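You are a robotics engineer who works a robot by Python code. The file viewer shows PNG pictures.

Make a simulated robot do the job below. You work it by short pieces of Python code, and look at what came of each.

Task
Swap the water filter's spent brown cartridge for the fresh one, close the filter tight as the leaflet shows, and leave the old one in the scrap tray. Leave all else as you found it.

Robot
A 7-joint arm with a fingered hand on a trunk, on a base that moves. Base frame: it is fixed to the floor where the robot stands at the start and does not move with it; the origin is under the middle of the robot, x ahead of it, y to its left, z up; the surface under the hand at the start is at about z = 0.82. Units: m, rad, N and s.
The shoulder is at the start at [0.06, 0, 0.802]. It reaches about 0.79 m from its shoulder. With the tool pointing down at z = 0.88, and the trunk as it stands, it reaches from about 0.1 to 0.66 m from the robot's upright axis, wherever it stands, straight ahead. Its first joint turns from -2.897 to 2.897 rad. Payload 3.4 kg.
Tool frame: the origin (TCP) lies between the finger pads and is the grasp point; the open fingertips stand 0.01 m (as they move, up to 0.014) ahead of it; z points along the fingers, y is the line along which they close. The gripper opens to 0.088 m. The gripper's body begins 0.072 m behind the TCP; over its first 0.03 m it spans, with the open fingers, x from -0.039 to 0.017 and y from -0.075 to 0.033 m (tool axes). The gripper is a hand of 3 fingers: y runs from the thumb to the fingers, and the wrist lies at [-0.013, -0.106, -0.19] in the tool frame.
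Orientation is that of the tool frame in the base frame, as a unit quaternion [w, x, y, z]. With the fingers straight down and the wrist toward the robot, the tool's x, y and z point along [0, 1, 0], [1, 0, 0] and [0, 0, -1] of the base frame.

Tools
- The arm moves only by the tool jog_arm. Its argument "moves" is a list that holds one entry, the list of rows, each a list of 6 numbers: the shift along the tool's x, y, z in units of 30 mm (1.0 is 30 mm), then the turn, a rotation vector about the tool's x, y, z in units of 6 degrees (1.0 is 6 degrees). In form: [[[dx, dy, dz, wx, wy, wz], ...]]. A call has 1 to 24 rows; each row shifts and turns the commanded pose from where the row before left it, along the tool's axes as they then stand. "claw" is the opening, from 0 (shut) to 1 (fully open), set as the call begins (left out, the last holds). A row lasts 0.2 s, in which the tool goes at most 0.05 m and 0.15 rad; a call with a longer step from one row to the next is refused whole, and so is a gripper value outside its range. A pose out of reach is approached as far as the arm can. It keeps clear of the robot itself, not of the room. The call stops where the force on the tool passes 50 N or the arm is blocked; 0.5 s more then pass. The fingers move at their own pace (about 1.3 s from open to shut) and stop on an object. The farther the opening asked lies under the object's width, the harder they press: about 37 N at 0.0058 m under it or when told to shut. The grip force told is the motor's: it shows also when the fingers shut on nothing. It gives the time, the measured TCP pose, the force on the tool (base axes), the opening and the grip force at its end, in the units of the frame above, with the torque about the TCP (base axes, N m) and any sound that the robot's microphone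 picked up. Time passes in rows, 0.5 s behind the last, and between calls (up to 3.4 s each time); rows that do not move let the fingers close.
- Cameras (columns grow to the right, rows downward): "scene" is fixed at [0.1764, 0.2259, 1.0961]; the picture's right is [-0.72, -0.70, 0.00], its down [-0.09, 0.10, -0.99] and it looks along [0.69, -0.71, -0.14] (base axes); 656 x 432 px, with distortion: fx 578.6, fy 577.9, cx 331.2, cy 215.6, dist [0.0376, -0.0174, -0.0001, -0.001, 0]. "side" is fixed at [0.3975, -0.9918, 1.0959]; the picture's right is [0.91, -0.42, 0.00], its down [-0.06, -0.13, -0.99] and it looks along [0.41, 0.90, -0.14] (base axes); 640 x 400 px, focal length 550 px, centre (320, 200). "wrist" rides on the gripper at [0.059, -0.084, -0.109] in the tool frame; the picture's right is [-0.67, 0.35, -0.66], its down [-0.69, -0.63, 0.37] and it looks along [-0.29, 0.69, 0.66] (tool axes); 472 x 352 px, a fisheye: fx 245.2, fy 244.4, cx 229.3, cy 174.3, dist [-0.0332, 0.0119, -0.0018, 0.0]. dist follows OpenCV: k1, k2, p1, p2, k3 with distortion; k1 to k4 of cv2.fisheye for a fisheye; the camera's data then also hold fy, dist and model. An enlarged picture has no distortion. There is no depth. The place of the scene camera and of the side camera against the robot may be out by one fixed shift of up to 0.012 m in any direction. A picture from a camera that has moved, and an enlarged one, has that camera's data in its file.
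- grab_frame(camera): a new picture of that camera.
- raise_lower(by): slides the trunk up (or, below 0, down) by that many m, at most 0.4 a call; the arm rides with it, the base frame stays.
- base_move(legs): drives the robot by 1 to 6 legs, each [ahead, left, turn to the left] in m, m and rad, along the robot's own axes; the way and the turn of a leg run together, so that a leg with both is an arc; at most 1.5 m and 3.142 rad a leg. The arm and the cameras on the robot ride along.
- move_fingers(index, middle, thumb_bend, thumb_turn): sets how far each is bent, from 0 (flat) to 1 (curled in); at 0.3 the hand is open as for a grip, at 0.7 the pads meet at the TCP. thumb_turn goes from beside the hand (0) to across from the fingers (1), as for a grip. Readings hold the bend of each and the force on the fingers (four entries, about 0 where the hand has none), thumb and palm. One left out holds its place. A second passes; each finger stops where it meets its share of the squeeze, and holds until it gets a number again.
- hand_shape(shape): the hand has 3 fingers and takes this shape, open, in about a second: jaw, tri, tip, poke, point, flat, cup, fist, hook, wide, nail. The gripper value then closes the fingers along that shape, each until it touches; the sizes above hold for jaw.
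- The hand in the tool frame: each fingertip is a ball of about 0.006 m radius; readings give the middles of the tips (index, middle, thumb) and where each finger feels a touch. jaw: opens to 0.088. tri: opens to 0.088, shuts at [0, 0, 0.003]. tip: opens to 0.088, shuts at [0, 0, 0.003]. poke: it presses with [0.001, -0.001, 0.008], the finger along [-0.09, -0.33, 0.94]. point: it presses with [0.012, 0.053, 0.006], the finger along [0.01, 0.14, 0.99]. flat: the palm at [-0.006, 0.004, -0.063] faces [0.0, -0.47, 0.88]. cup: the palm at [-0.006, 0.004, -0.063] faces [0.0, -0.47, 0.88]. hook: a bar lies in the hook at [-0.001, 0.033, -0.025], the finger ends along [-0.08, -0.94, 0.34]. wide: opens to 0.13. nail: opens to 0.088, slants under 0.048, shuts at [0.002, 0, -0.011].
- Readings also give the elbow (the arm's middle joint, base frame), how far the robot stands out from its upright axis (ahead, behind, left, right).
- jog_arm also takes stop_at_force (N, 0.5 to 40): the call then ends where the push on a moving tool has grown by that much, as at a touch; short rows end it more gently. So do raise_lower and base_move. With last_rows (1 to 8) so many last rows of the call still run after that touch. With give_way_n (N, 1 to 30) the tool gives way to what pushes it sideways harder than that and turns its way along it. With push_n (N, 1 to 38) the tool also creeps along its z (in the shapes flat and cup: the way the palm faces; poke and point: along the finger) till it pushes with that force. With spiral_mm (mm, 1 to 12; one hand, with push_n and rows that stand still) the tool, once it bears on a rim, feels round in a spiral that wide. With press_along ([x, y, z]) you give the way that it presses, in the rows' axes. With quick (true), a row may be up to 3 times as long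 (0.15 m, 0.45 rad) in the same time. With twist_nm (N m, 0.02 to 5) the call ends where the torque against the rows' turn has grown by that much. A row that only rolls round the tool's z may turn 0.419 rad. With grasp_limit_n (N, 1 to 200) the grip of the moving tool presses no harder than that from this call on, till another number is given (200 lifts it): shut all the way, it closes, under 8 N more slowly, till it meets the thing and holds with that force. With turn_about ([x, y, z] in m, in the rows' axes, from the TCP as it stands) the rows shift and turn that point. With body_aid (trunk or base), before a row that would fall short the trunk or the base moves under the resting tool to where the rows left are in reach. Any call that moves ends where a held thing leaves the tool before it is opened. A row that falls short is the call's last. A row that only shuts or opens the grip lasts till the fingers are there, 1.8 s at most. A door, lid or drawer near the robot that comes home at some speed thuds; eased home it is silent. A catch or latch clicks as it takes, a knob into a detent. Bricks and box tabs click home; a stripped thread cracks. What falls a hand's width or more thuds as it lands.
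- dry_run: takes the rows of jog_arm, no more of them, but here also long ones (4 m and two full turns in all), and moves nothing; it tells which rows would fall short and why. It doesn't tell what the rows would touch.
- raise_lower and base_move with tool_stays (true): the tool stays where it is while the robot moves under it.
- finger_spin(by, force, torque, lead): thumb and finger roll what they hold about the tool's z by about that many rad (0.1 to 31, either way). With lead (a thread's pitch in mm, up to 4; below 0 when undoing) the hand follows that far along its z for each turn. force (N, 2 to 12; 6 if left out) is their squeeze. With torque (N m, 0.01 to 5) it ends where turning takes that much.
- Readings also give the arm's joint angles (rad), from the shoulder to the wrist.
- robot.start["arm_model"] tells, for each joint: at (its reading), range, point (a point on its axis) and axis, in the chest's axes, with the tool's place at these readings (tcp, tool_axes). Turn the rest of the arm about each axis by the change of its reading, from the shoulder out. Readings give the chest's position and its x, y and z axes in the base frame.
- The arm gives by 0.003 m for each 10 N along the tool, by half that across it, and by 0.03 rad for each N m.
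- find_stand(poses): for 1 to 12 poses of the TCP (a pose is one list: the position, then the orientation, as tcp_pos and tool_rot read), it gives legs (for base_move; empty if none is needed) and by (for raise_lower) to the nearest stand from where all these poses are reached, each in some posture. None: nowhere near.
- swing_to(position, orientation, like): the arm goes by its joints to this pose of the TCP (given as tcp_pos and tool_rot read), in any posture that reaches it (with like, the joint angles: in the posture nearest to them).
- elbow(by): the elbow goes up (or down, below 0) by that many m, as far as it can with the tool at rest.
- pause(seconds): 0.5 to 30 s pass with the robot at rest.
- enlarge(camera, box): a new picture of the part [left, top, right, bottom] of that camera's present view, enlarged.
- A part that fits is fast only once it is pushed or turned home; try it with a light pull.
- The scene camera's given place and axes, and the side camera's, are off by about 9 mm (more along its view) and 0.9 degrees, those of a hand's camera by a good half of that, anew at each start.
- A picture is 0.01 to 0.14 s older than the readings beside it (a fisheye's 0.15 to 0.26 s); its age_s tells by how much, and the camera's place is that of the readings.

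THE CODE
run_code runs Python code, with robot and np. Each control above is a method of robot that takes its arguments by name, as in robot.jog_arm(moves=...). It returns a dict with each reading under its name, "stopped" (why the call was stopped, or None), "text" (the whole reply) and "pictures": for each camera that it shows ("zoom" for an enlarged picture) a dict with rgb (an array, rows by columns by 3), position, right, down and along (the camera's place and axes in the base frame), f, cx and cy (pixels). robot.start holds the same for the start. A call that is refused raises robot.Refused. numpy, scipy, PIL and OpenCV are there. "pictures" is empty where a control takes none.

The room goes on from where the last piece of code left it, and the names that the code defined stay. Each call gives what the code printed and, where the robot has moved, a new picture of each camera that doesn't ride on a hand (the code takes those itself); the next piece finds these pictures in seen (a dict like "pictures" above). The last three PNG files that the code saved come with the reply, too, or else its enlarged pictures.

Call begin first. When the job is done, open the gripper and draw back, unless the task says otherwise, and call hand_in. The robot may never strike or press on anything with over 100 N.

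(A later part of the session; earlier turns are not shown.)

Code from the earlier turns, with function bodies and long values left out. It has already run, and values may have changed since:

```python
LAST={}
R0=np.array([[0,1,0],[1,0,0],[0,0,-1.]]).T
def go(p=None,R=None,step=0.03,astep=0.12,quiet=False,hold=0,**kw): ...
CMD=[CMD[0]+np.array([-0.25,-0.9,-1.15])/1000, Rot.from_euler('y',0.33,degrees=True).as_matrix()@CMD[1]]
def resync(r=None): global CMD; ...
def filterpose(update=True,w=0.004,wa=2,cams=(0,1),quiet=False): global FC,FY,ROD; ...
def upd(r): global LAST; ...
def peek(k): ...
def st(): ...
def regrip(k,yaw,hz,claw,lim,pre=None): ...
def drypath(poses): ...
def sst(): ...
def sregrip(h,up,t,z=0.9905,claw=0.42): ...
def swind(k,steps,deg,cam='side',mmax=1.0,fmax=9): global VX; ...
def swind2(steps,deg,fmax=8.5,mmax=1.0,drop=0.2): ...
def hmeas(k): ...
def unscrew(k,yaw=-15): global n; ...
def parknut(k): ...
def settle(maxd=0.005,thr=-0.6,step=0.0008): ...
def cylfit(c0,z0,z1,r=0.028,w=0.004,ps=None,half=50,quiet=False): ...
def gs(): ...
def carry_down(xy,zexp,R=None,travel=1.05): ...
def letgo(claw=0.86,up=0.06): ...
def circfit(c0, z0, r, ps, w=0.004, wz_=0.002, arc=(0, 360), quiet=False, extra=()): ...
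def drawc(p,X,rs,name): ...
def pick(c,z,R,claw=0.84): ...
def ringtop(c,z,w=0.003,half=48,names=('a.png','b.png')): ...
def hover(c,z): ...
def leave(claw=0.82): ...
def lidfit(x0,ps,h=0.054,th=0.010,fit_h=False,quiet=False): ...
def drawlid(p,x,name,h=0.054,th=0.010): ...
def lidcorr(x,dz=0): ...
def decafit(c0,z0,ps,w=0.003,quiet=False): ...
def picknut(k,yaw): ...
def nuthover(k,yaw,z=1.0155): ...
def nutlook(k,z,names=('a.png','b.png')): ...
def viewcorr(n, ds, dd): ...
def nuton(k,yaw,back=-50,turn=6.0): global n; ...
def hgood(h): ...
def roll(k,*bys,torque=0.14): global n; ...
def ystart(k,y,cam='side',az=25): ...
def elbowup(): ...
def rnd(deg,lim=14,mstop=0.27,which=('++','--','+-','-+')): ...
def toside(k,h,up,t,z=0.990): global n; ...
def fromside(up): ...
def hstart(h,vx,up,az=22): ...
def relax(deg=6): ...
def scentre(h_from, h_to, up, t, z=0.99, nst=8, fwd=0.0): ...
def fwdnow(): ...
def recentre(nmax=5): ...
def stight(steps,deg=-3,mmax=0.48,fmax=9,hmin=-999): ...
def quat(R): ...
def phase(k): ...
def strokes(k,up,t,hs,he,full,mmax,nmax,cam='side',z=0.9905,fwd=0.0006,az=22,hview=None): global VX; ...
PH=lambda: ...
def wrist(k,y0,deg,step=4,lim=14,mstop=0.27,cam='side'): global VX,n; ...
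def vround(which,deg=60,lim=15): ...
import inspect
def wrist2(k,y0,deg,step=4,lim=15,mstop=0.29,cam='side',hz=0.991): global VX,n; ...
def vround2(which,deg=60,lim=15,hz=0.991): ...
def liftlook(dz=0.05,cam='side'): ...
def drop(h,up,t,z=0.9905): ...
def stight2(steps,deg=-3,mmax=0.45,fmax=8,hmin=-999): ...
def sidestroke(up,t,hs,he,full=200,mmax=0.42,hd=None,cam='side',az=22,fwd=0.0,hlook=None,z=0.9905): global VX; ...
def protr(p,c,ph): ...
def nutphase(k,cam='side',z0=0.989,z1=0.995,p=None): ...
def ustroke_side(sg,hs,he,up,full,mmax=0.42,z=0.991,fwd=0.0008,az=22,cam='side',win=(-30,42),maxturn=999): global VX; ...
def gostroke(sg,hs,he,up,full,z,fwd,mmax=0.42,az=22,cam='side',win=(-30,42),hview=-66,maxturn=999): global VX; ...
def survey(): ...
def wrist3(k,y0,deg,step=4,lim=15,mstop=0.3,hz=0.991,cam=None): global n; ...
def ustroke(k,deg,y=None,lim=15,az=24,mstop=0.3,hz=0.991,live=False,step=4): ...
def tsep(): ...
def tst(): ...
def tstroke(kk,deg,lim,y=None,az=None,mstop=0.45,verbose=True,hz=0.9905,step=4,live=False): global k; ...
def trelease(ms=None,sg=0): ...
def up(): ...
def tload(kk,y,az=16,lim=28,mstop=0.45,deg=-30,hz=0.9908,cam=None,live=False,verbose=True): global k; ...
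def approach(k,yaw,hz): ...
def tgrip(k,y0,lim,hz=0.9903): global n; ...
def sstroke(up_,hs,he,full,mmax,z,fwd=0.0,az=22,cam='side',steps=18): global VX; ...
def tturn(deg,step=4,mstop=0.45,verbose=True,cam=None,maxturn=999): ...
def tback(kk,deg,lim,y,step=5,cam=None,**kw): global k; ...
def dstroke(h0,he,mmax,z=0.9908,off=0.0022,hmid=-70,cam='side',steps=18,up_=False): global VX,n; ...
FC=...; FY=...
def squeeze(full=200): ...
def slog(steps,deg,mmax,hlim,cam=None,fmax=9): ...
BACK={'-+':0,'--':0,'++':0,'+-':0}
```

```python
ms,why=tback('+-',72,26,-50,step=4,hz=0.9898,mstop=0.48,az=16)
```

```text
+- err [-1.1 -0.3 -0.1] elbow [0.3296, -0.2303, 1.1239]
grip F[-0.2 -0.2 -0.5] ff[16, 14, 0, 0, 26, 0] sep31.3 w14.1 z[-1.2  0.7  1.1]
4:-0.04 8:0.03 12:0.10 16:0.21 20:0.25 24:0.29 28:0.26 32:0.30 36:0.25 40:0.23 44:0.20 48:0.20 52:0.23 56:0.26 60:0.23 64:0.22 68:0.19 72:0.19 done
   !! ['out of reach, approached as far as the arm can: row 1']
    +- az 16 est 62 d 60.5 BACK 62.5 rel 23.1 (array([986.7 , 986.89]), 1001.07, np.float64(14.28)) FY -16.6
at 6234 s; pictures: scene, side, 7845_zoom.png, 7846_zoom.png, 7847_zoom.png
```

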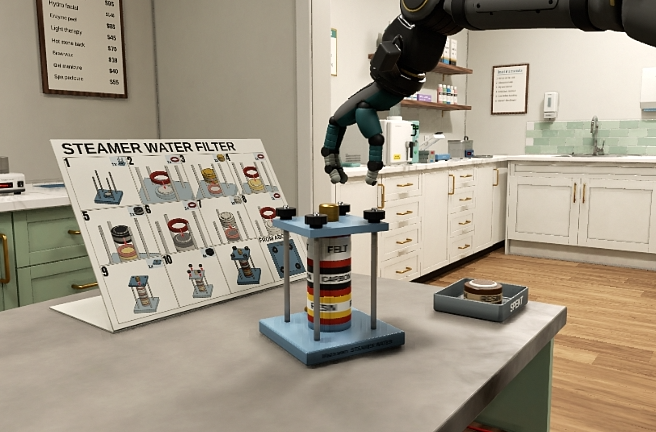

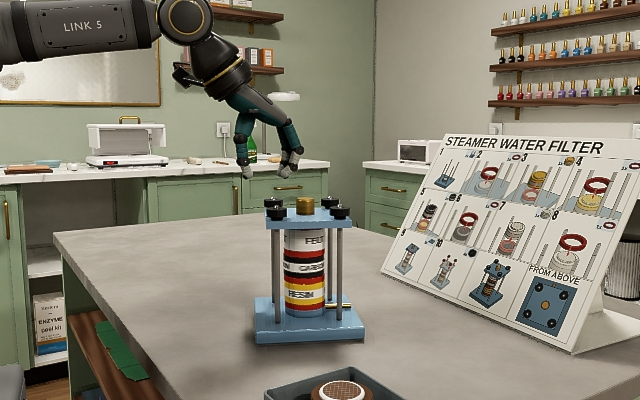

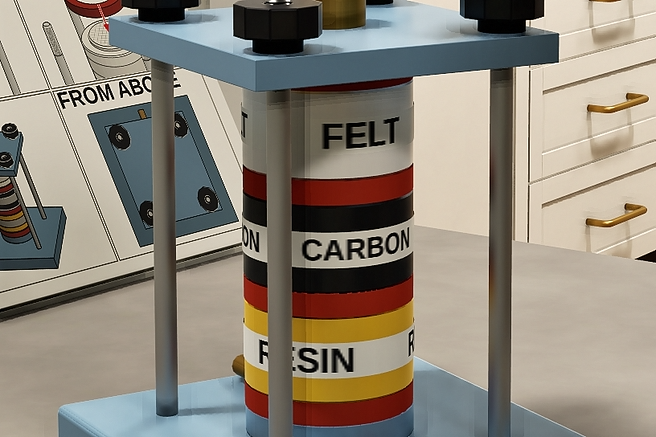

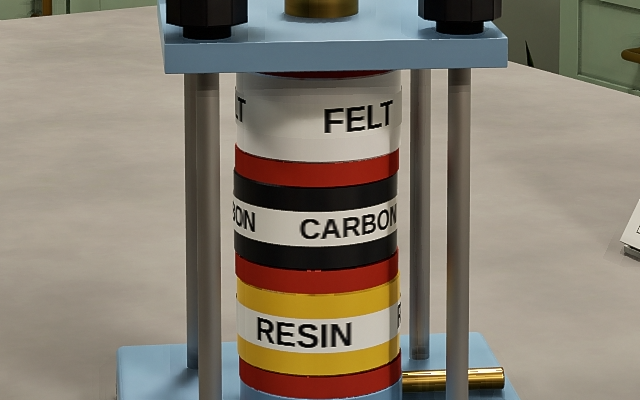

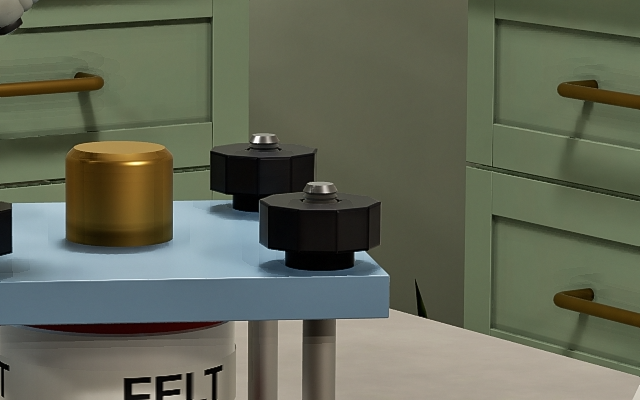

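```python
for j in range(5):
    ms,why=tback('+-',88,22 if j==0 else 15,-58,step=8 if j==0 else 11,hz=0.9902+0.0003*j,mstop=0.35)
    if why!='done': break
```

```text
+- err [-0.5  1.3 -0.5] elbow [0.3534, -0.234, 1.1088]
grip F[-0.3  0.7 -0.9] ff[10, 12, 0, 0, 19, 0] sep30.9 w13.0 z[-0.5 -0.7  0. ]
8:0.08 16:0.13 24:0.25 27:0.23 30:0.19 38:0.14 46:0.18 54:0.15 62:0.13 70:0.13 78:0.10 86:0.15 94:0.17 done
   !! ['out of reach, approached as far as the arm can: row 1 (row 1: the arm is stretched; short by 0.006 m and 0.0 rad)']
   !! ['out of reach, approached as far as the arm can: row 1']
    +- az 7 est 85 d 81.0 BACK 143.5 rel 32.6 (array([986.93, 987.06]), 1001.07, np.float64(14.08)) FY -16.6
+- err [-0.5  0.6  0. ] elbow [0.3511, -0.2561, 1.1096]
grip F[2.2 1.5 1.1] ff[8, 7, 0, 0, 14, 0] sep33.3 w17.5 z[-0.7  0.6  1.3]
11:0.13 22:0.08 33:0.11 44:0.05 55:0.04 66:0.01 77:0.04 88:0.03 done
   !! ['out of reach, approached as far as the arm can: row 1']
    +- az 34 est 84 d 84.0 BACK 227.5 rel 9.1 (array([987.19, 987.34]), 1001.07, np.float64(13.81)) FY -16.6
+- err [ 0.6 -0.4 -0.5] elbow [0.3508, -0.2776, 1.1091]
grip F[ 0.7 -0.  -0.8] ff[5, 5, 0, 0, 10, 0] sep34.3 w14.5 z[-0.5  0.   2.1]
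11:0.01 22:0.03 33:0.05 44:0.04 55:0.04 66:0.01 77:0.04 88:0.02 done
   !! ['out of reach, approached as far as the arm can: row 1']
    +- az 21 est 84 d 81.5 BACK 309.0 rel 19.1 (array([987.48, 987.67]), 1001.07, np.float64(13.5)) FY -16.6
+- err [ 0.1 -0.8 -0. ] elbow [0.3569, -0.295, 1.1013]
grip F[-0.2  0.5  0.4] ff[6, 4, 0, 0, 10, 0] sep33.5 w14.8 z[ 0.3 -0.4  1. ]
11:0.03 22:0.05 33:0.05 44:0.04 55:-0.02 66:0.09 77:0.04 88:-0.02 done
   !! ['out of reach, approached as far as the arm can: row 1']
    +- az 12 est 85 d 85.0 BACK 394.0 rel 32.1 (array([987.75, 987.88]), 1001.07, np.float64(13.25)) FY -16.6
+- err [ 0.   0.6 -0.7] elbow [0.3557, -0.3076, 1.1006]
grip F[0.7 1.9 0.3] ff[7, 6, 0, 0, 13, 0] sep31.4 w16.2 z[0.4 1.3 1.8]
11:0.05 22:0.02 33:0.03 44:0.04 55:0.03 66:0.02 77:0.02 88:0.05 done
   !! ['out of reach, approached as far as the arm can: row 1']
    +- az 34 est 84 d 86.5 BACK 480.5 rel 10.6 (array([988.07, 988.22]), 1001.07, np.float64(12.92)) FY -16.6
at 6403 s; pictures: scene, side, 8057_zoom.png, 8058_zoom.png, 8059_zoom.png
```

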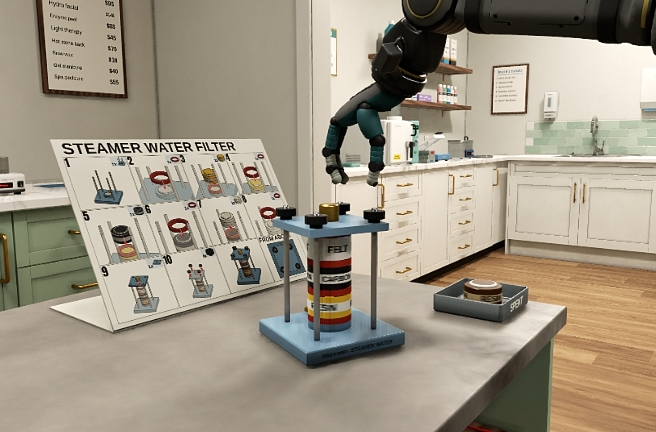

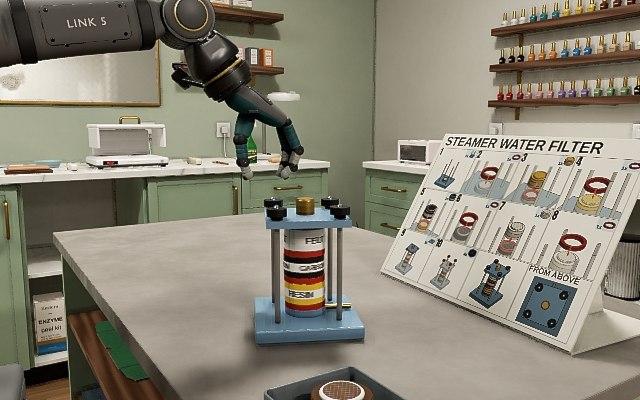

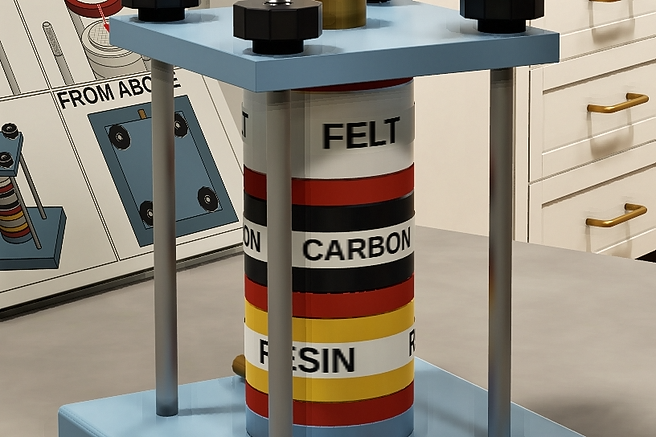

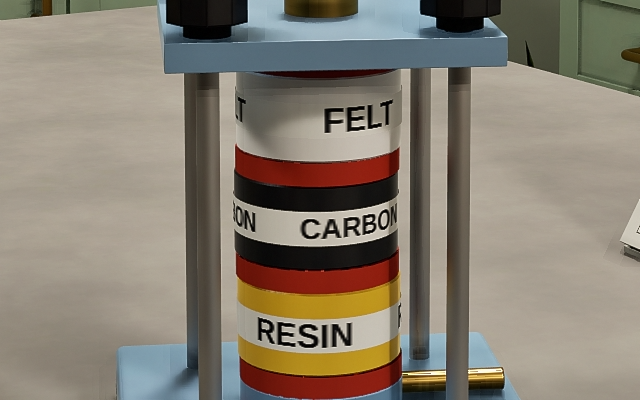

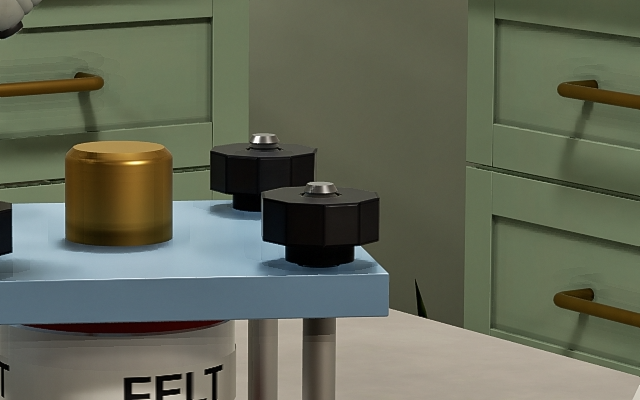

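```python
ms,why=tback('++',64,24,-45,step=5,hz=0.9901,mstop=0.4,az=16)
ms,why=tback('--',64,24,-25,step=5,hz=0.9905,mstop=0.4,az=16)
```

```text
++ err [-0.3 -0.1  0.8] elbow [0.3569, -0.2976, 1.101]
grip F[ 0.1 -1.2 -0.7] ff[12, 12, 0, 0, 24, 0] sep31.5 w16.7 z[-0.5  0.   0.8]
5:-0.00 10:0.15 15:0.16 20:0.19 25: 0.22 F[ 2.1 -0.2  0.2] ff[9, 15, 0, 0, 26, 0] sep29.4 w16.5 z[ 1.4 -0.2  0.8] STOP bad
   !! ['out of reach, approached as far as the arm can: row 1']
    ++ az 16 est 15 d 14.0 BACK 14.0 rel 15.6 (array([986.77, 986.75]), 1000.19, np.float64(13.43)) FY -16.6
-- err [ 0.8 -0.6 -0.3] elbow [0.2333, -0.2423, 1.1548]
grip F[ 1.9 -0.5  2.3] ff[9, 12, 0, 0, 21, 0] sep31.0 w14.8 z[-0.8 -1.   0.2]
5:0.13 10:0.18 15:0.21 20:0.17 25:0.21 30:0.20 35:0.18 40:0.17 45:0.13 50:0.17 55:0.19 60:0.14 65:0.18 done
   !! ['out of reach, approached as far as the arm can: row 1']
    -- az 16 est 56 d 58.5 BACK 58.5 rel 1.6 (array([986.98, 987.06]), 1000.85, np.float64(13.83)) FY -16.6
at 6476 s; pictures: scene, side, 8147_zoom.png, 8148_zoom.png, 8149_zoom.png
```

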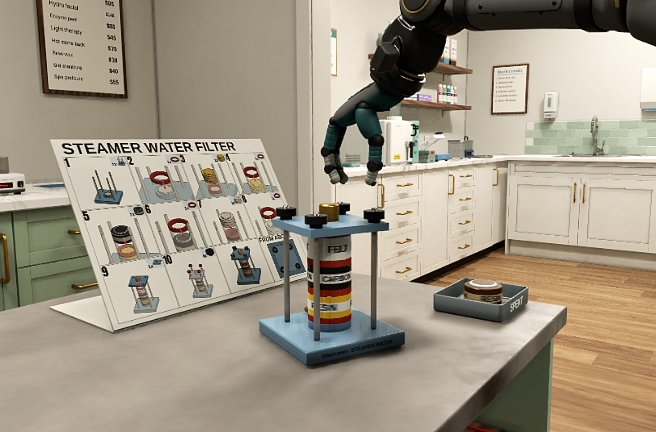

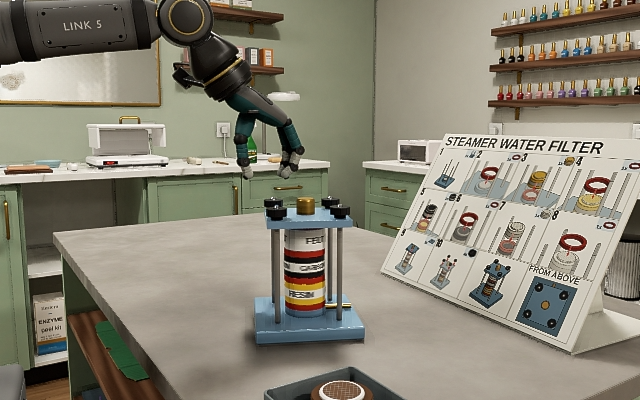

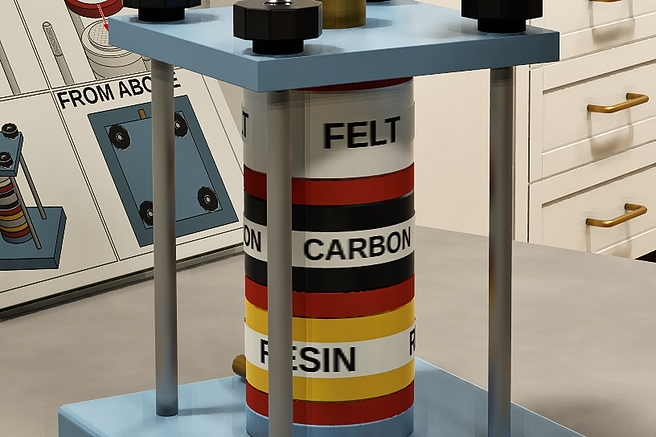

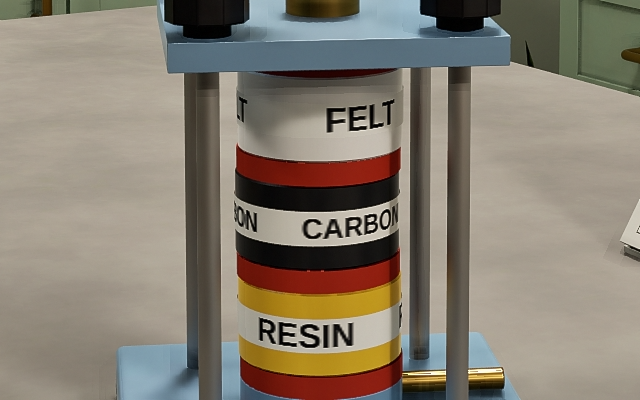

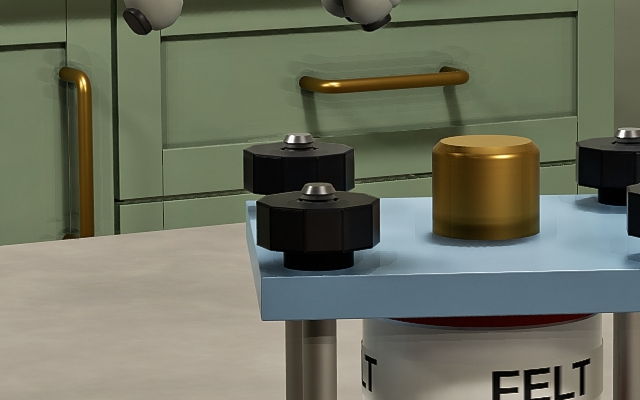

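```python
ms,why=tback('++',50,22,-40,step=5,hz=0.9903,mstop=0.4,az=16)
for j in range(2):
    ms,why=tback('+-',-88,15,22,step=11,hz=0.9914-0.0003*j,mstop=0.3)
    if why!='done': break
```

```text
!! ['out of reach, approached as far as the arm can: row 10 (row 10: the arm is stretched; short by 0.01 m and 0.105 rad)']
   !! ['out of reach, approached as far as the arm can: row 1 (row 1: the arm is stretched; short by 0.003 m and 0.035 rad)']
   !! ['out of reach, approached as far as the arm can: row 1 (row 1: the arm is stretched; short by 0.004 m and 0.035 rad)']
++ err [ 0.2 -0.5  0. ] elbow [0.3969, -0.2561, 1.07]
grip F[-1.1  1.  -0.7] ff[9, 14, 0, 0, 21, 0] sep32.6 w16.6 z[ 1.3 -0.3  1.9]
5:0.06 10:0.11 15:0.16 20:0.21 25:0.14 30:0.16 35:0.14 40:0.15 45:0.09 50:0.14 done
   !! ['out of reach, approached as far as the arm can: row 1']
    ++ az 16 est 43 d 39.00000000000001 BACK 53.0 rel 18.1 (array([986.88, 986.86]), 1000.19, np.float64(13.32)) FY -16.6
+- err [-0.6 -0.5  0.3] elbow [0.3341, -0.3834, 1.0833]
grip F[ 1.4 -2.2 -0.2] ff[8, 6, 0, 0, 15, 0] sep31.7 w14.9 z[-1.   0.4  0.5]
-11:0.03 -22:0.03 -33:0.03 -44:-0.01 -55:0.02 -66:-0.00 -77:0.03 -88:0.03 done
   !! ['out of reach, approached as far as the arm can: row 1 (row 1: joint 4 at its end (1 is at the shoulder); short by 0.007 m and 0.052 rad)']
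   !! ['out of reach, approached as far as the arm can: row 1']
    +- az 28 est -84 d -83.0 BACK 397.5 rel 35.6 (array([987.77, 987.93]), 1001.08, np.float64(13.23)) FY -16.6
   !! ['out of reach, approached as far as the arm can: row 1 (row 1: joint 4, 5 at its end (1 is at the shoulder); short by 0.003 m and 0.087 rad)']
Traceback (most recent call last):
  File "code247", line 6, in tgrip
    if not approach(k,y0,hz): return False
           ~~~~~~~~^^^^^^^^^
  File "code244", line 7, in approach
    go([*n,z+0.018],R,quiet=True,claw=0.42,step=0.01); centre([*n,z+0.018],R,n=2)
                                                       ~~~~~~^^^^^^^^^^^^^^^^^^^^
  File "code88", line 10, in centre
    raw(np.array(p,float),R,hold=1)
    ~~~^^^^^^^^^^^^^^^^^^^^^^^^^^^^
  File "code49", line 10, in raw
    r=upd(robot.jog_arm(moves=[mkrows(CMD[0],CMD[1],p,R,n=n)+[[0]*6]*hold],**kw))
          ~~~~~~~~~~~~~^^^^^^^^^^^^^^^^^^^^^^^^^^^^^^^^^^^^^^^^^^^^^^^^^^^^^^^^^
Refused: row 1 steps farther than a row can; nothing moved
at 6550 s; pictures: scene, side, 8237_zoom.png, 8238_zoom.png, 8239_zoom.png
```

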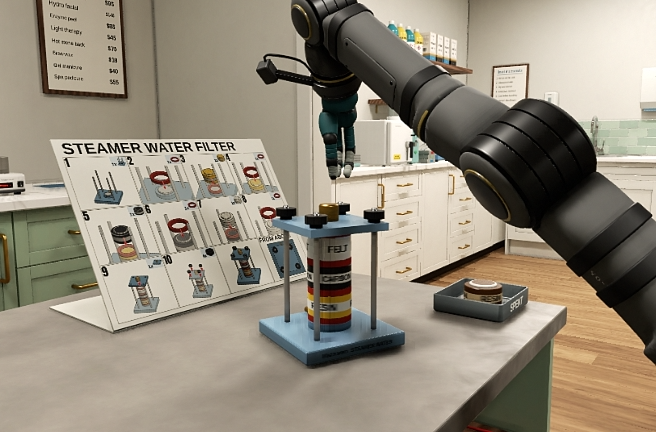

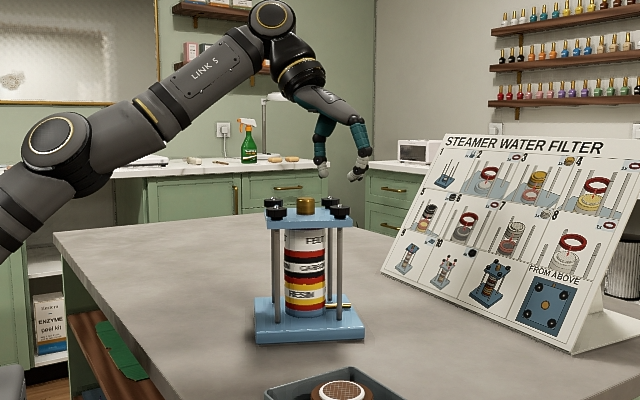

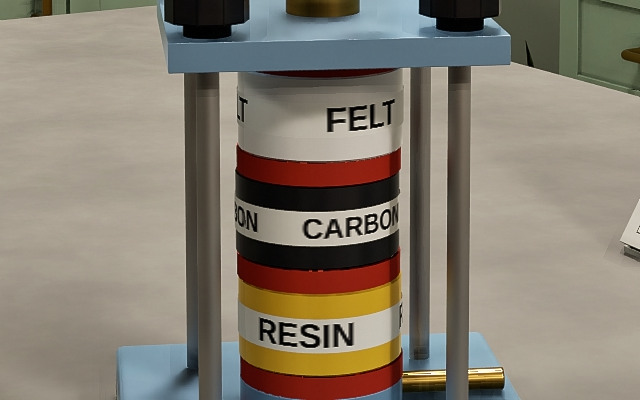

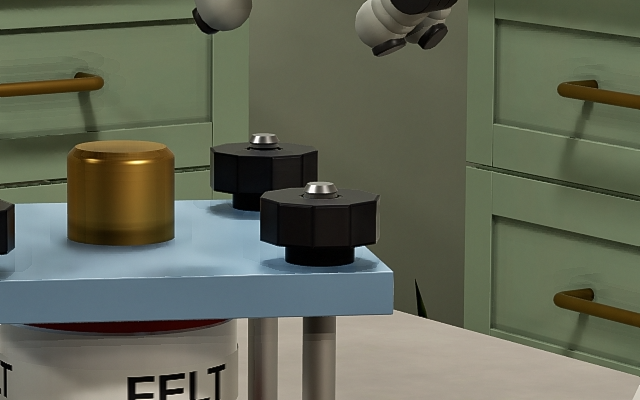

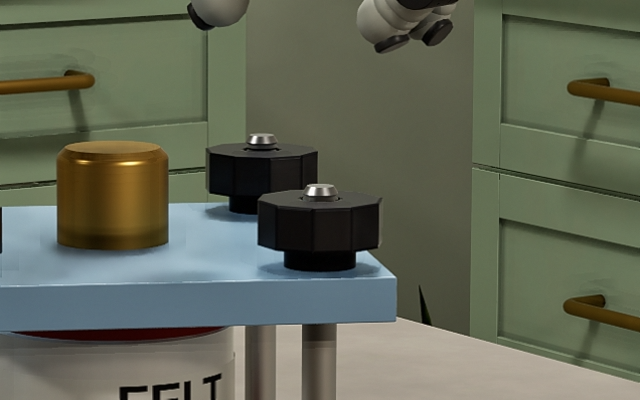

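```python
r=upd(robot.pause(seconds=0.5)); resync(); print(r['tcp_pos'],r['tool_rot'],r['joint angles'],r['elbow'],r['chest position'],r['ft_force'])
p,R=CMD
print(drypath([(p+[-0.03,0,0.01],R)])); print(drypath([(p+[-0.03,0,0.01],R),(p+[-0.12,0.02,0.04],R)])); print(drypath([(p+[-0.03,0,0.01],R),(p+[-0.12,0.02,0.04],R),(np.array([0.55,-0.28,1.12]),R)]))
```

```text
[0.7218, -0.3482, 1.0417] [-0.002, 0.97, 0.244, -0.002] [0.033, 0.956, 2.299, 0.035, -2.854, 1.82, 0.812] [0.3995, -0.2336, 1.0641] [0.139, -0.2523, 0.8963] [0.3, 0.4, -0.6]
would fall short: row 1 (row 1: joint 4, 5 at its end (1 is at the shoulder); short by 0.03 m and 0.0 rad; another posture of the arm reaches the last pose; with body_aid the robot looks for a place from which the rows are in reach)
fingertips at the last pose, as now bent (base frame): [[0.71, -0.367, 1.048], [0.697, -0.373, 1.048], [0.68, -0.326, 1.049]]
would fall short: row 1, 2 (row 1: joint 4, 5 at its end (1 is at the shoulder); short by 0.03 m and 0.0 rad; another posture of the arm reaches the last pose; with body_aid the robot looks for a place from which the rows are in reach)
fingertips at the last pose, as now bent (base frame): [[0.62, -0.347, 1.078], [0.607, -0.353, 1.078], [0.59, -0.306, 1.079]]
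would fall short: row 1, 2, 3 (row 1: joint 4, 5 at its end (1 is at the shoulder); short by 0.03 m and 0.0 rad; another posture of the arm reaches the last pose; with body_aid the robot looks for a place from which the rows are in reach)
fingertips at the last pose, as now bent (base frame): [[0.568, -0.299, 1.117], [0.556, -0.305, 1.117], [0.538, -0.258, 1.118]]
at 6551 s; pictures: scene, side
```

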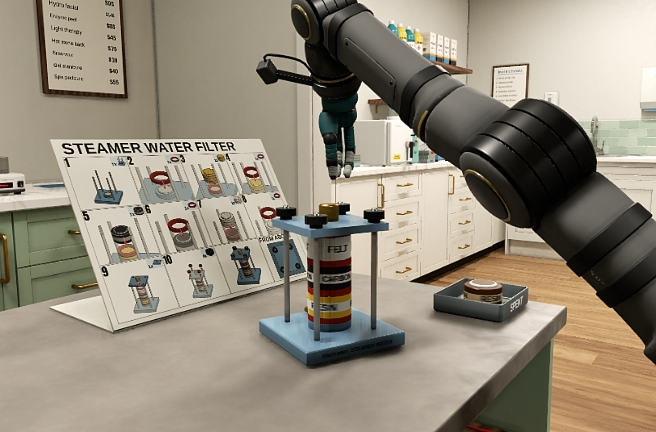

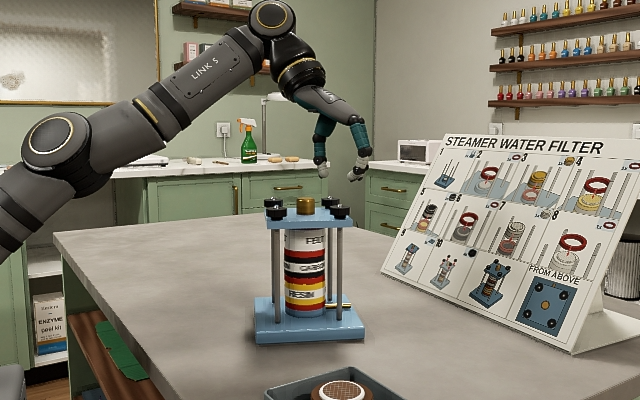

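```python
r=upd(robot.raise_lower(by=0.18)); resync(); print(r['tcp_pos'],r['stopped'],r['chest position'])
r=upd(robot.swing_to(position=[0.57,-0.27,1.27],orientation=list(map(float,quat(R0))),like=[0,-0.2,0,1.7,0,1.3,0])); resync(); print(r['tcp_pos'],r['joint angles'],r['elbow'],r['stopped'])
```

```text
[0.7231, -0.3495, 1.2204] None [0.1382, -0.2509, 1.0755]
[0.5694, -0.2709, 1.2706] [0.161, -0.206, 0.038, 1.487, 0.089, 1.22, -0.131] [0.1778, -0.2486, 1.3392] None
at 6557 s; pictures: scene, side
```

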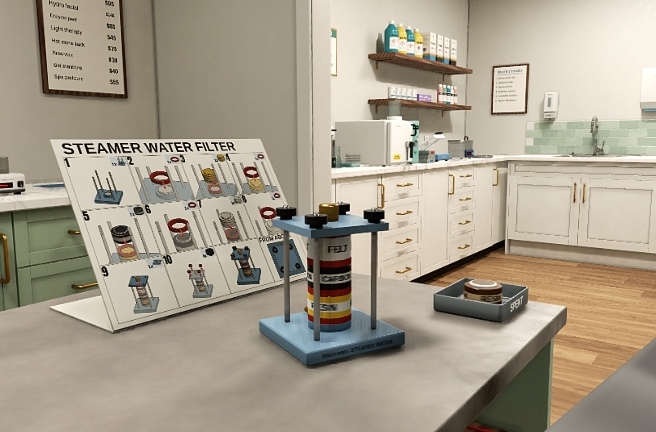

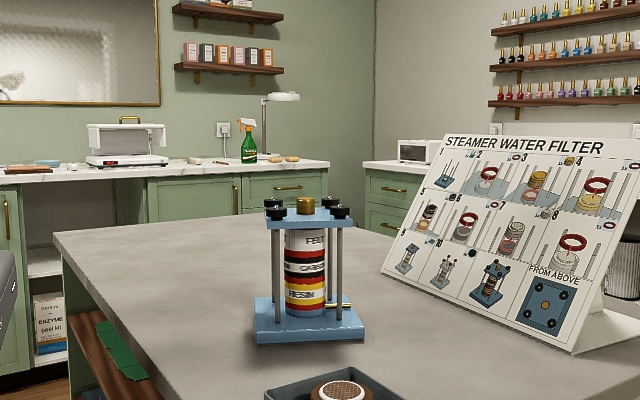

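```python
r=upd(robot.raise_lower(by=-0.105)); resync(); print(r['tcp_pos'],r['chest position'])
go([0.62,-0.29,1.06],R0,quiet=True); elbowup(); print(LAST['joint angles'],LAST['elbow']); filterpose(w=0.002,wa=1)
for j in range(2):
    ms,why=tback('+-',-80,17,25,step=8,hz=0.9911-0.0003*j,mstop=0.3); print(LAST['joint angles'])
    if why!='done': break
```

```text
[0.5696, -0.2714, 1.1662] [0.1393, -0.2515, 0.9705]
   !! ['out of reach, approached as far as the arm can: row 1']
[0.093, -0.026, -0.052, 1.719, 0.113, 0.812, -0.194] [0.2242, -0.2542, 1.2356]
filter [ 0.6934 -0.2995] -16.62 score 73.4 shift mm [-0.  0.]
+- err [ 0.4 -0.5 -0.6] elbow [0.3366, -0.3014, 1.1891]
grip F[ 2.  -0.4  0. ] ff[5, 7, 0, 0, 11, 0] sep33.1 w16.6 z[ 0.8 -1.7  1.4]
-8:0.02 -16:0.01 -24:0.05 -32:0.05 -40:0.01 -48:0.00 -56:0.01 -64:0.03 -72:0.01 -80:0.01 done
   !! ['out of reach, approached as far as the arm can: row 1']
    +- az 5 est -77 d -76.5 BACK 321.0 rel 32.1 (array([987.52, 987.66]), 1001.08, np.float64(13.49)) FY -16.6
[-0.272, -0.033, -0.405, 1.719, 0.098, 0.81, -0.18]
+- err [-0.7 -1.3  0.1] elbow [0.3459, -0.2791, 1.1882]
grip F[ 0.7 -1.   0. ] ff[9, 9, 0, 0, 17, 0] sep31.4 w16.2 z[0.1 0.2 0.7]
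-8:0.05 -16:0.02 -24:0.02 -32:0.04 -40:0.05 -48:0.05 -56:0.04 -64:0.03 -72:0.05 -80:0.07 done
   !! ['out of reach, approached as far as the arm can: row 1']
    +- az 10 est -75 d -74.5 BACK 246.5 rel 29.6 (array([987.27, 987.43]), 1001.08, np.float64(13.73)) FY -16.6
[-0.733, -0.038, -0.855, 1.71, 0.073, 0.819, -0.157]
at 6627 s; pictures: scene, side, 8342_zoom.png, 8343_zoom.png, 8344_zoom.png
```

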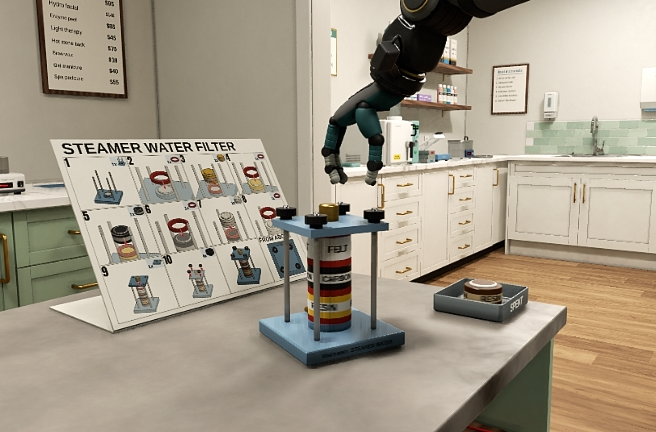

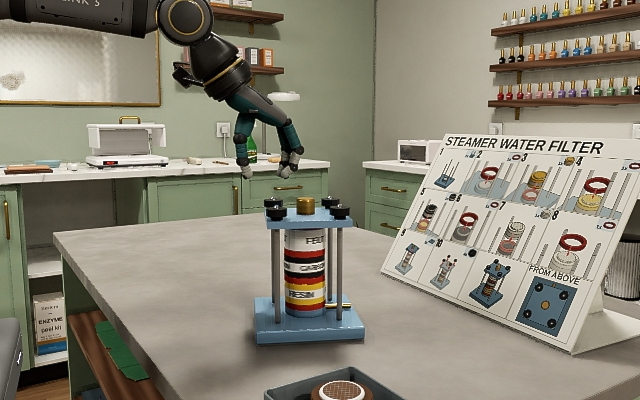

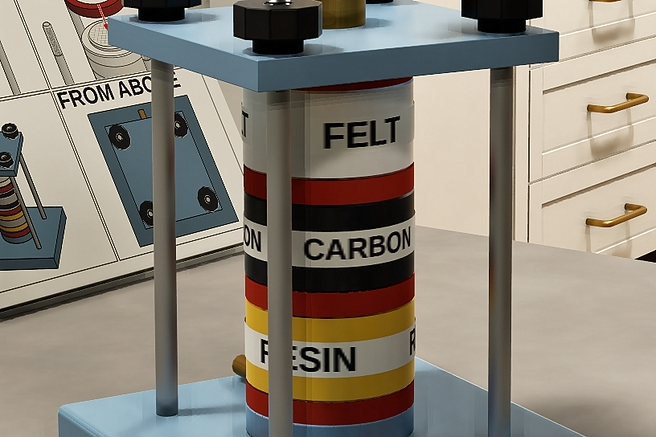

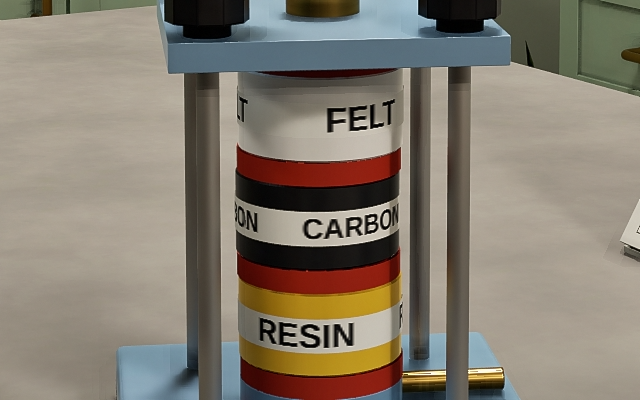

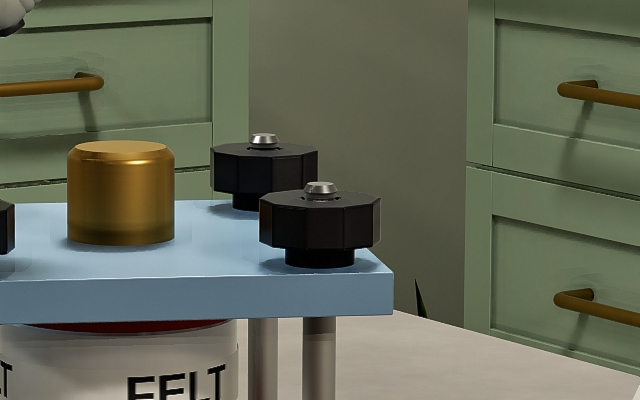

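```python
def reposture(force=False):
    if force or abs(LAST['joint angles'][2])>0.9:
        resync(); go([0.60,-0.28,1.13],R0,quiet=True)
        r=upd(robot.swing_to(position=[0.57,-0.27,1.15],orientation=list(map(float,quat(R0))),like=[0,-0.2,0,1.7,0,1.1,0])); resync()
        go([0.62,-0.29,1.06],R0,quiet=True); elbowup(); print('posture',LAST['joint angles'])
ms,why=tback('+-',-72,22,22,step=6,hz=0.9905,mstop=0.25,az=4)
reposture()
if why=='done': ms,why=tback('+-',-66,25,15,step=5,hz=0.9903,mstop=0.27,az=4)
```

```text
+- err [-0.2 -1.   0. ] elbow [0.3486, -0.246, 1.1862]
grip F[ 0.3 -0.7 -0.5] ff[6, 8, 0, 0, 14, 0] sep31.5 w16.5 z[-0.6 -0.   1.5]
-6:0.05 -12:0.08 -18:0.08 -24:0.09 -30:0.07 -36:0.08 -42:0.16 -45:0.09 -51:0.10 -57:0.15 -60:0.14 -63:0.12 -69:0.11 -75:0.14 done
   !! ['out of reach, approached as far as the arm can: row 1']
    +- az 4 est -68 d -69.0 BACK 177.5 rel 33.1 (array([987.08, 987.22]), 1001.08, np.float64(13.94)) FY -16.6
   !! ['out of reach, approached as far as the arm can: row 1']
posture [0.012, -0.023, -0.129, 1.709, 0.11, 0.822, -0.192]
+- err [ 0.7 -0.3  0.2] elbow [0.334, -0.2988, 1.1936]
grip F[-1.3 -0.4  0.4] ff[12, 10, 0, 0, 24, 0] sep31.2 w17.8 z[-0.1 -0.4  0.6]
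-5:0.17 -8:0.16 -11:0.15 -16:0.20 -19:0.17 -22:0.18 -25:0.19 -28:0.15 -31:0.18 -34:0.15 -39:0.20 -42:0.22 -45:0.19 -48:0.22 -51:0.19 -54:0.15 -59:0.23 -62:0.19 -65:0.21 -68: 0.21 F[2.5 0.8 0.9] ff[13, 15, 0, 0, 22, 0] sep30.3 w16.0 z[ 0.5 -0.8  1.8] STOP bad
   !! ['out of reach, approached as far as the arm can: row 1']
    +- az 4 est -58 d -50.0 BACK 127.5 rel 19.1 (array([986.94, 987.1 ]), 1001.08, np.float64(14.07)) FY -16.6
at 6721 s; pictures: scene, side, 8462_zoom.png, 8463_zoom.png, 8464_zoom.png
```

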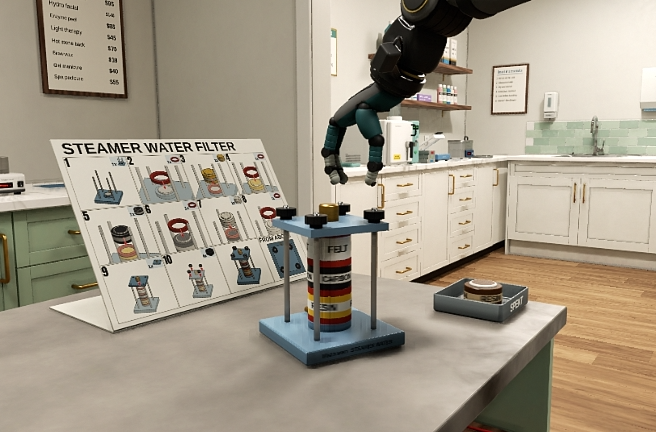

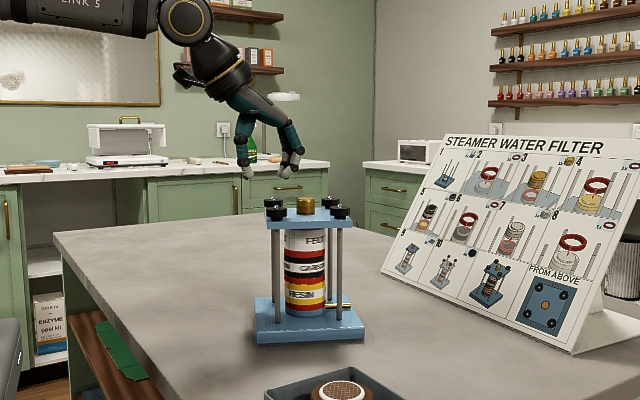

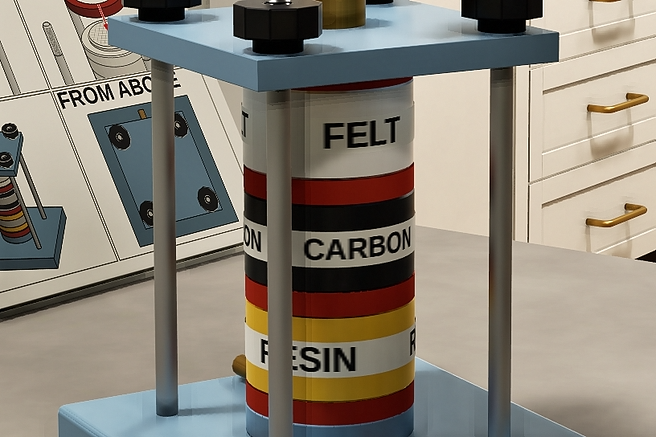

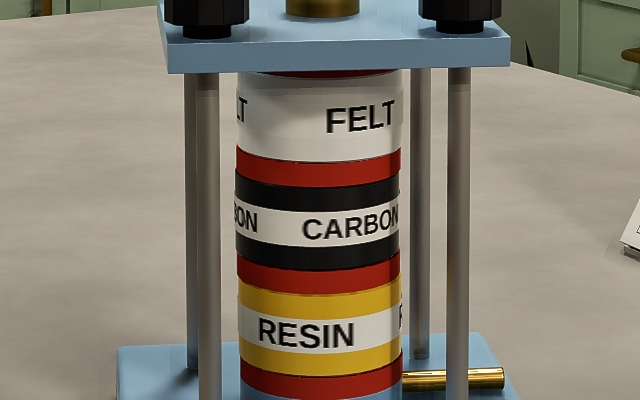

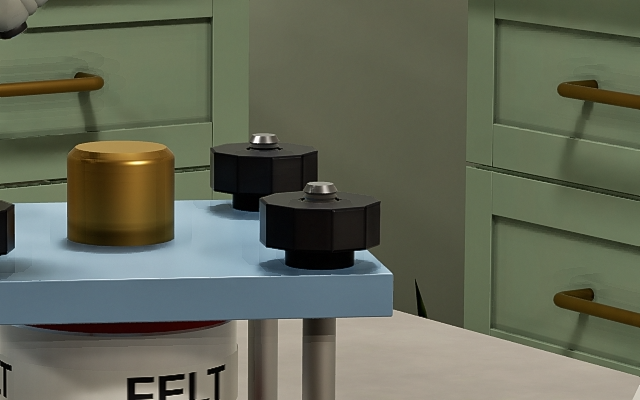

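```python
ms,why=tback('--',-78,25,25,step=5,hz=0.9907,mstop=0.27,az=4)
reposture()
ms,why=tback('++',-70,25,15,step=5,hz=0.9903,mstop=0.27,az=4)
reposture()
```

```text
-- err [-0.8 -0.2 -0.7] elbow [0.2672, -0.2655, 1.225]
grip F[-1.9  0.3 -1.6] ff[8, 9, 0, 0, 16, 0] sep31.7 w14.4 z[-0.  -0.4  1.1]
-5:0.01 -10:0.04 -15:-0.01 -20:0.07 -25:0.07 -30:0.06 -35:0.10 -40:0.07 -45:0.08 -50:0.08 -55:0.08 -60:0.09 -65:0.18 -68:0.18 -71:0.28 -74:0.25 -77:0.25 -80: 0.29 F[ 4.4  0.7 -0.7] ff[11, 13, 0, 0, 19, 0] sep29.1 w18.5 z[0.4 1.1 1.6] STOP bad
   !! ['out of reach, approached as far as the arm can: row 1']
    -- az 4 est -68 d -72.5 BACK -14.0 rel 1.5 (array([985.8 , 988.06]), 999.1, np.float64(12.17)) FY -16.5
++ err [ 0.5  0.6 -0.3] elbow [0.3411, -0.2591, 1.194]
grip F[-0.3  0.9 -0.5] ff[5, 11, 0, 0, 16, 0] sep30.2 w15.8 z[0.  0.2 1.3]
-5: 0.08 F[ 2.4 -1.3 -0.1] ff[8, 15, 0, 0, 22, 0] sep27.9 w19.1 z[0.3 1.1 0.9] STOP bad
   !! ['out of reach, approached as far as the arm can: row 1']
    ++ az 4 est 0 d -5.0 BACK 48.0 rel 25.5 (array([987.79, 986.34]), 1003.27, np.float64(16.21)) FY -16.5
at 6802 s; pictures: scene, side, 8567_zoom.png, 8568_zoom.png, 8569_zoom.png
```

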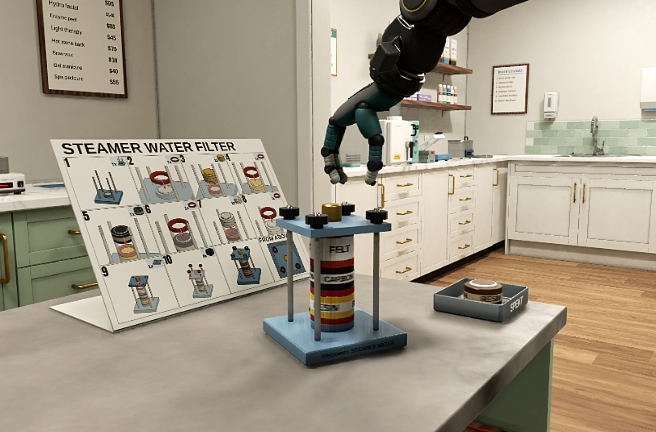

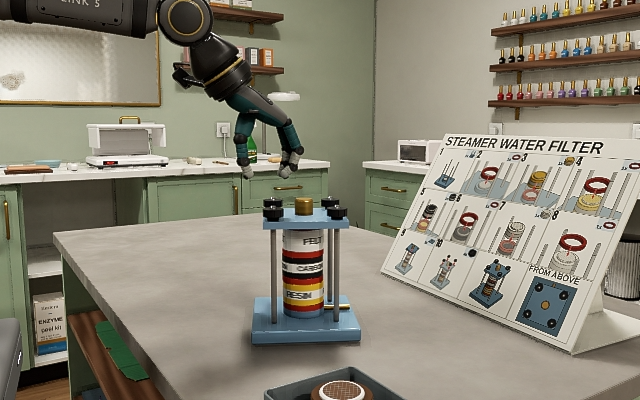

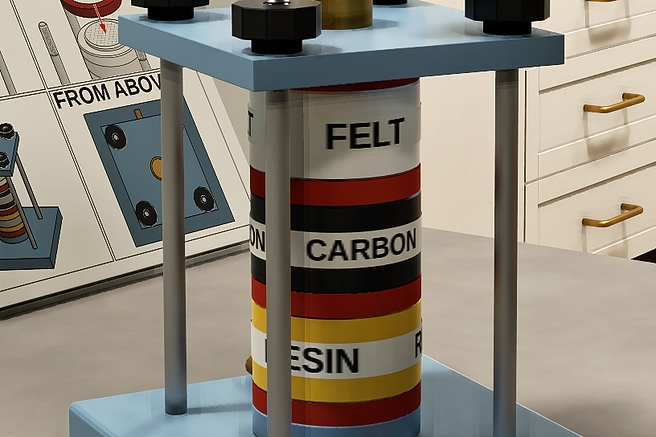

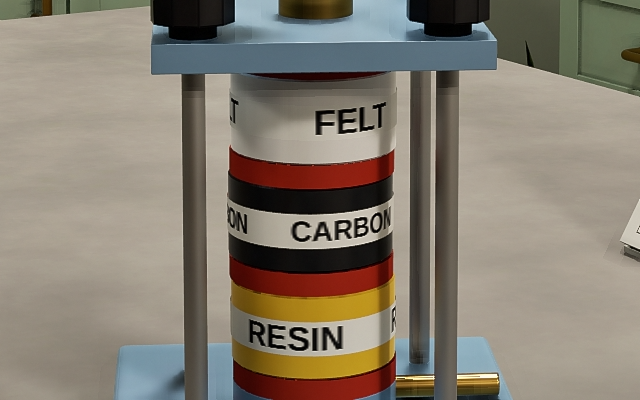

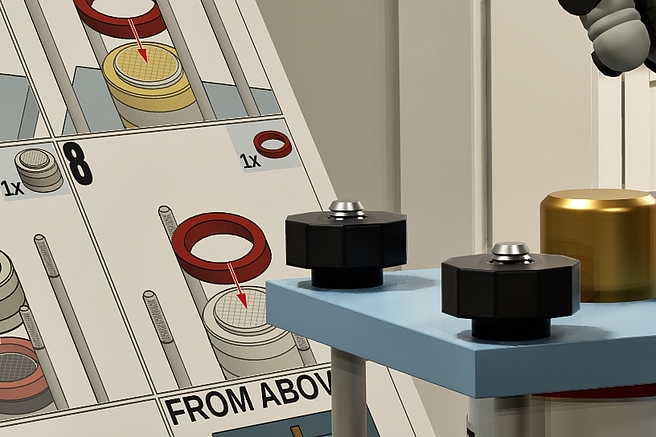

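```python
FY-=3; FC=FC+np.array([-0.003,-0.001]); filterpose(w=0.005,wa=4); filterpose(w=0.002,wa=1)
print('from start',(FC-[0.6923,-0.2926])*1000,FY+6.9); survey()
src=inspect.getsource(tback).replace('filterpose(w=0.001,wa=1,quiet=True)','filterpose(w=0.006 if why=="bad" else 0.002,wa=5 if why=="bad" else 1,quiet=True)'); exec(src,globals())
```

```text
filter [ 0.6901 -0.3012] -19.37 score 80.3 shift mm [ 0.2  -0.26]
filter [ 0.6901 -0.3012] -19.37 score 80.26 shift mm [ 0. -0.]
from start [-2.1943 -8.6299] -12.46538903627374
-- abs (np.float64(7.5), np.float64(3.46)) rel 26.9 (array([986.81, 986.91]), 1000.88, np.float64(14.02))
-+ abs (np.float64(13.0), np.float64(3.48)) rel 32.4 (array([986.67, 986.67]), 999.99, np.float64(13.32))
+- abs (np.float64(35.5), np.float64(3.49)) rel 18.9 (array([986.9 , 987.07]), 1001.09, np.float64(14.11))
++ abs (np.float64(26.5), np.float64(3.42)) rel 9.9 (array([986.84, 986.82]), 1000.19, np.float64(13.36))
at 6802 s; pictures: 8576_zoom.png, 8577_zoom.png, 8578_zoom.png
```

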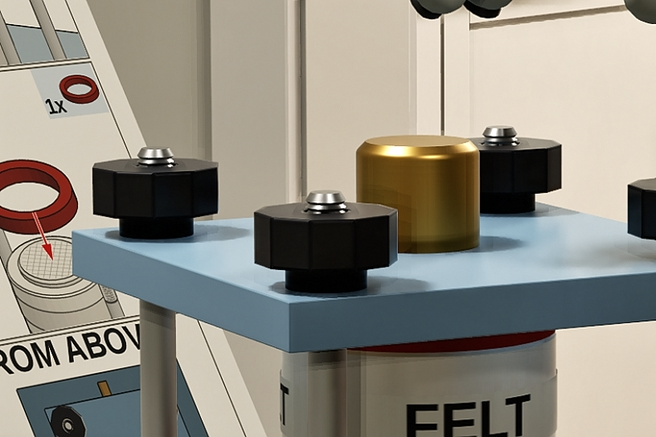

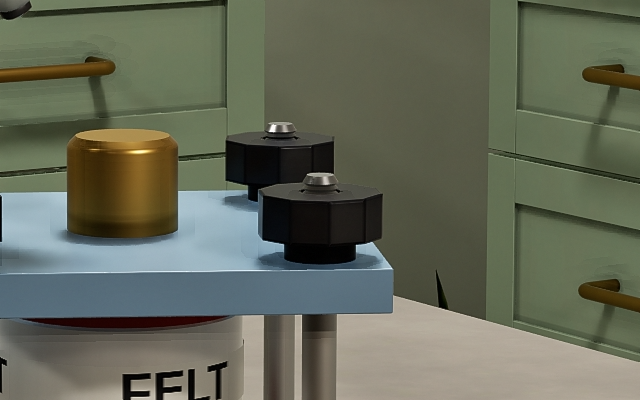

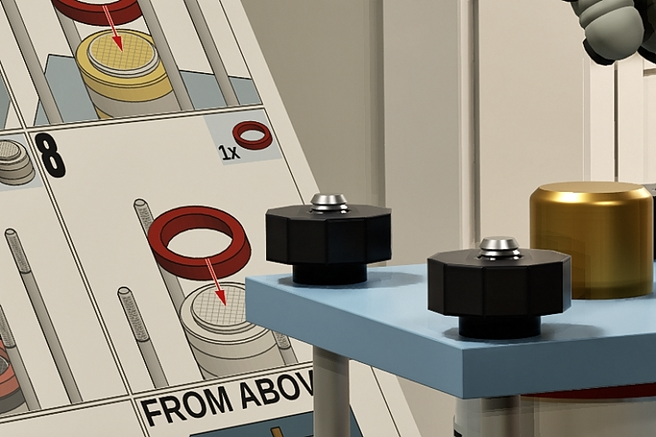

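```python
BACK['++']=44; BACK['--']=12
ms,why=tback('++',-51,24,5,step=5,hz=0.9903,mstop=0.22,az=4)
reposture(True)
```

```text
++ err [ 0.3 -0.6  0.1] elbow [0.3263, -0.2435, 1.2023]
grip F[ 0.9 -1.6 -0.4] ff[10, 11, 0, 0, 22, 0] sep30.8 w16.8 z[0.3 0.8 0.9]
-5:0.08 -10:0.14 -13:0.12 -16:0.09 -21:0.14 -24:0.11 -27:0.14 -30:0.14 -33:0.16 -36:0.15 -39:0.15 -42:0.18 -45:0.15 -48:0.14 -51:0.13 done
   !! ['out of reach, approached as far as the arm can: row 1']
    ++ az 4 est -43 d -44.0 BACK 0.0 rel 1.9 (array([986.71, 986.69]), 1000.18, np.float64(13.48)) FY -19.4
   !! ['out of reach, approached as far as the arm can: row 1']
posture [0.058, -0.028, -0.087, 1.717, 0.122, 0.817, -0.211]
at 6852 s; pictures: scene, side, 8629_zoom.png, 8630_zoom.png, 8631_zoom.png
```

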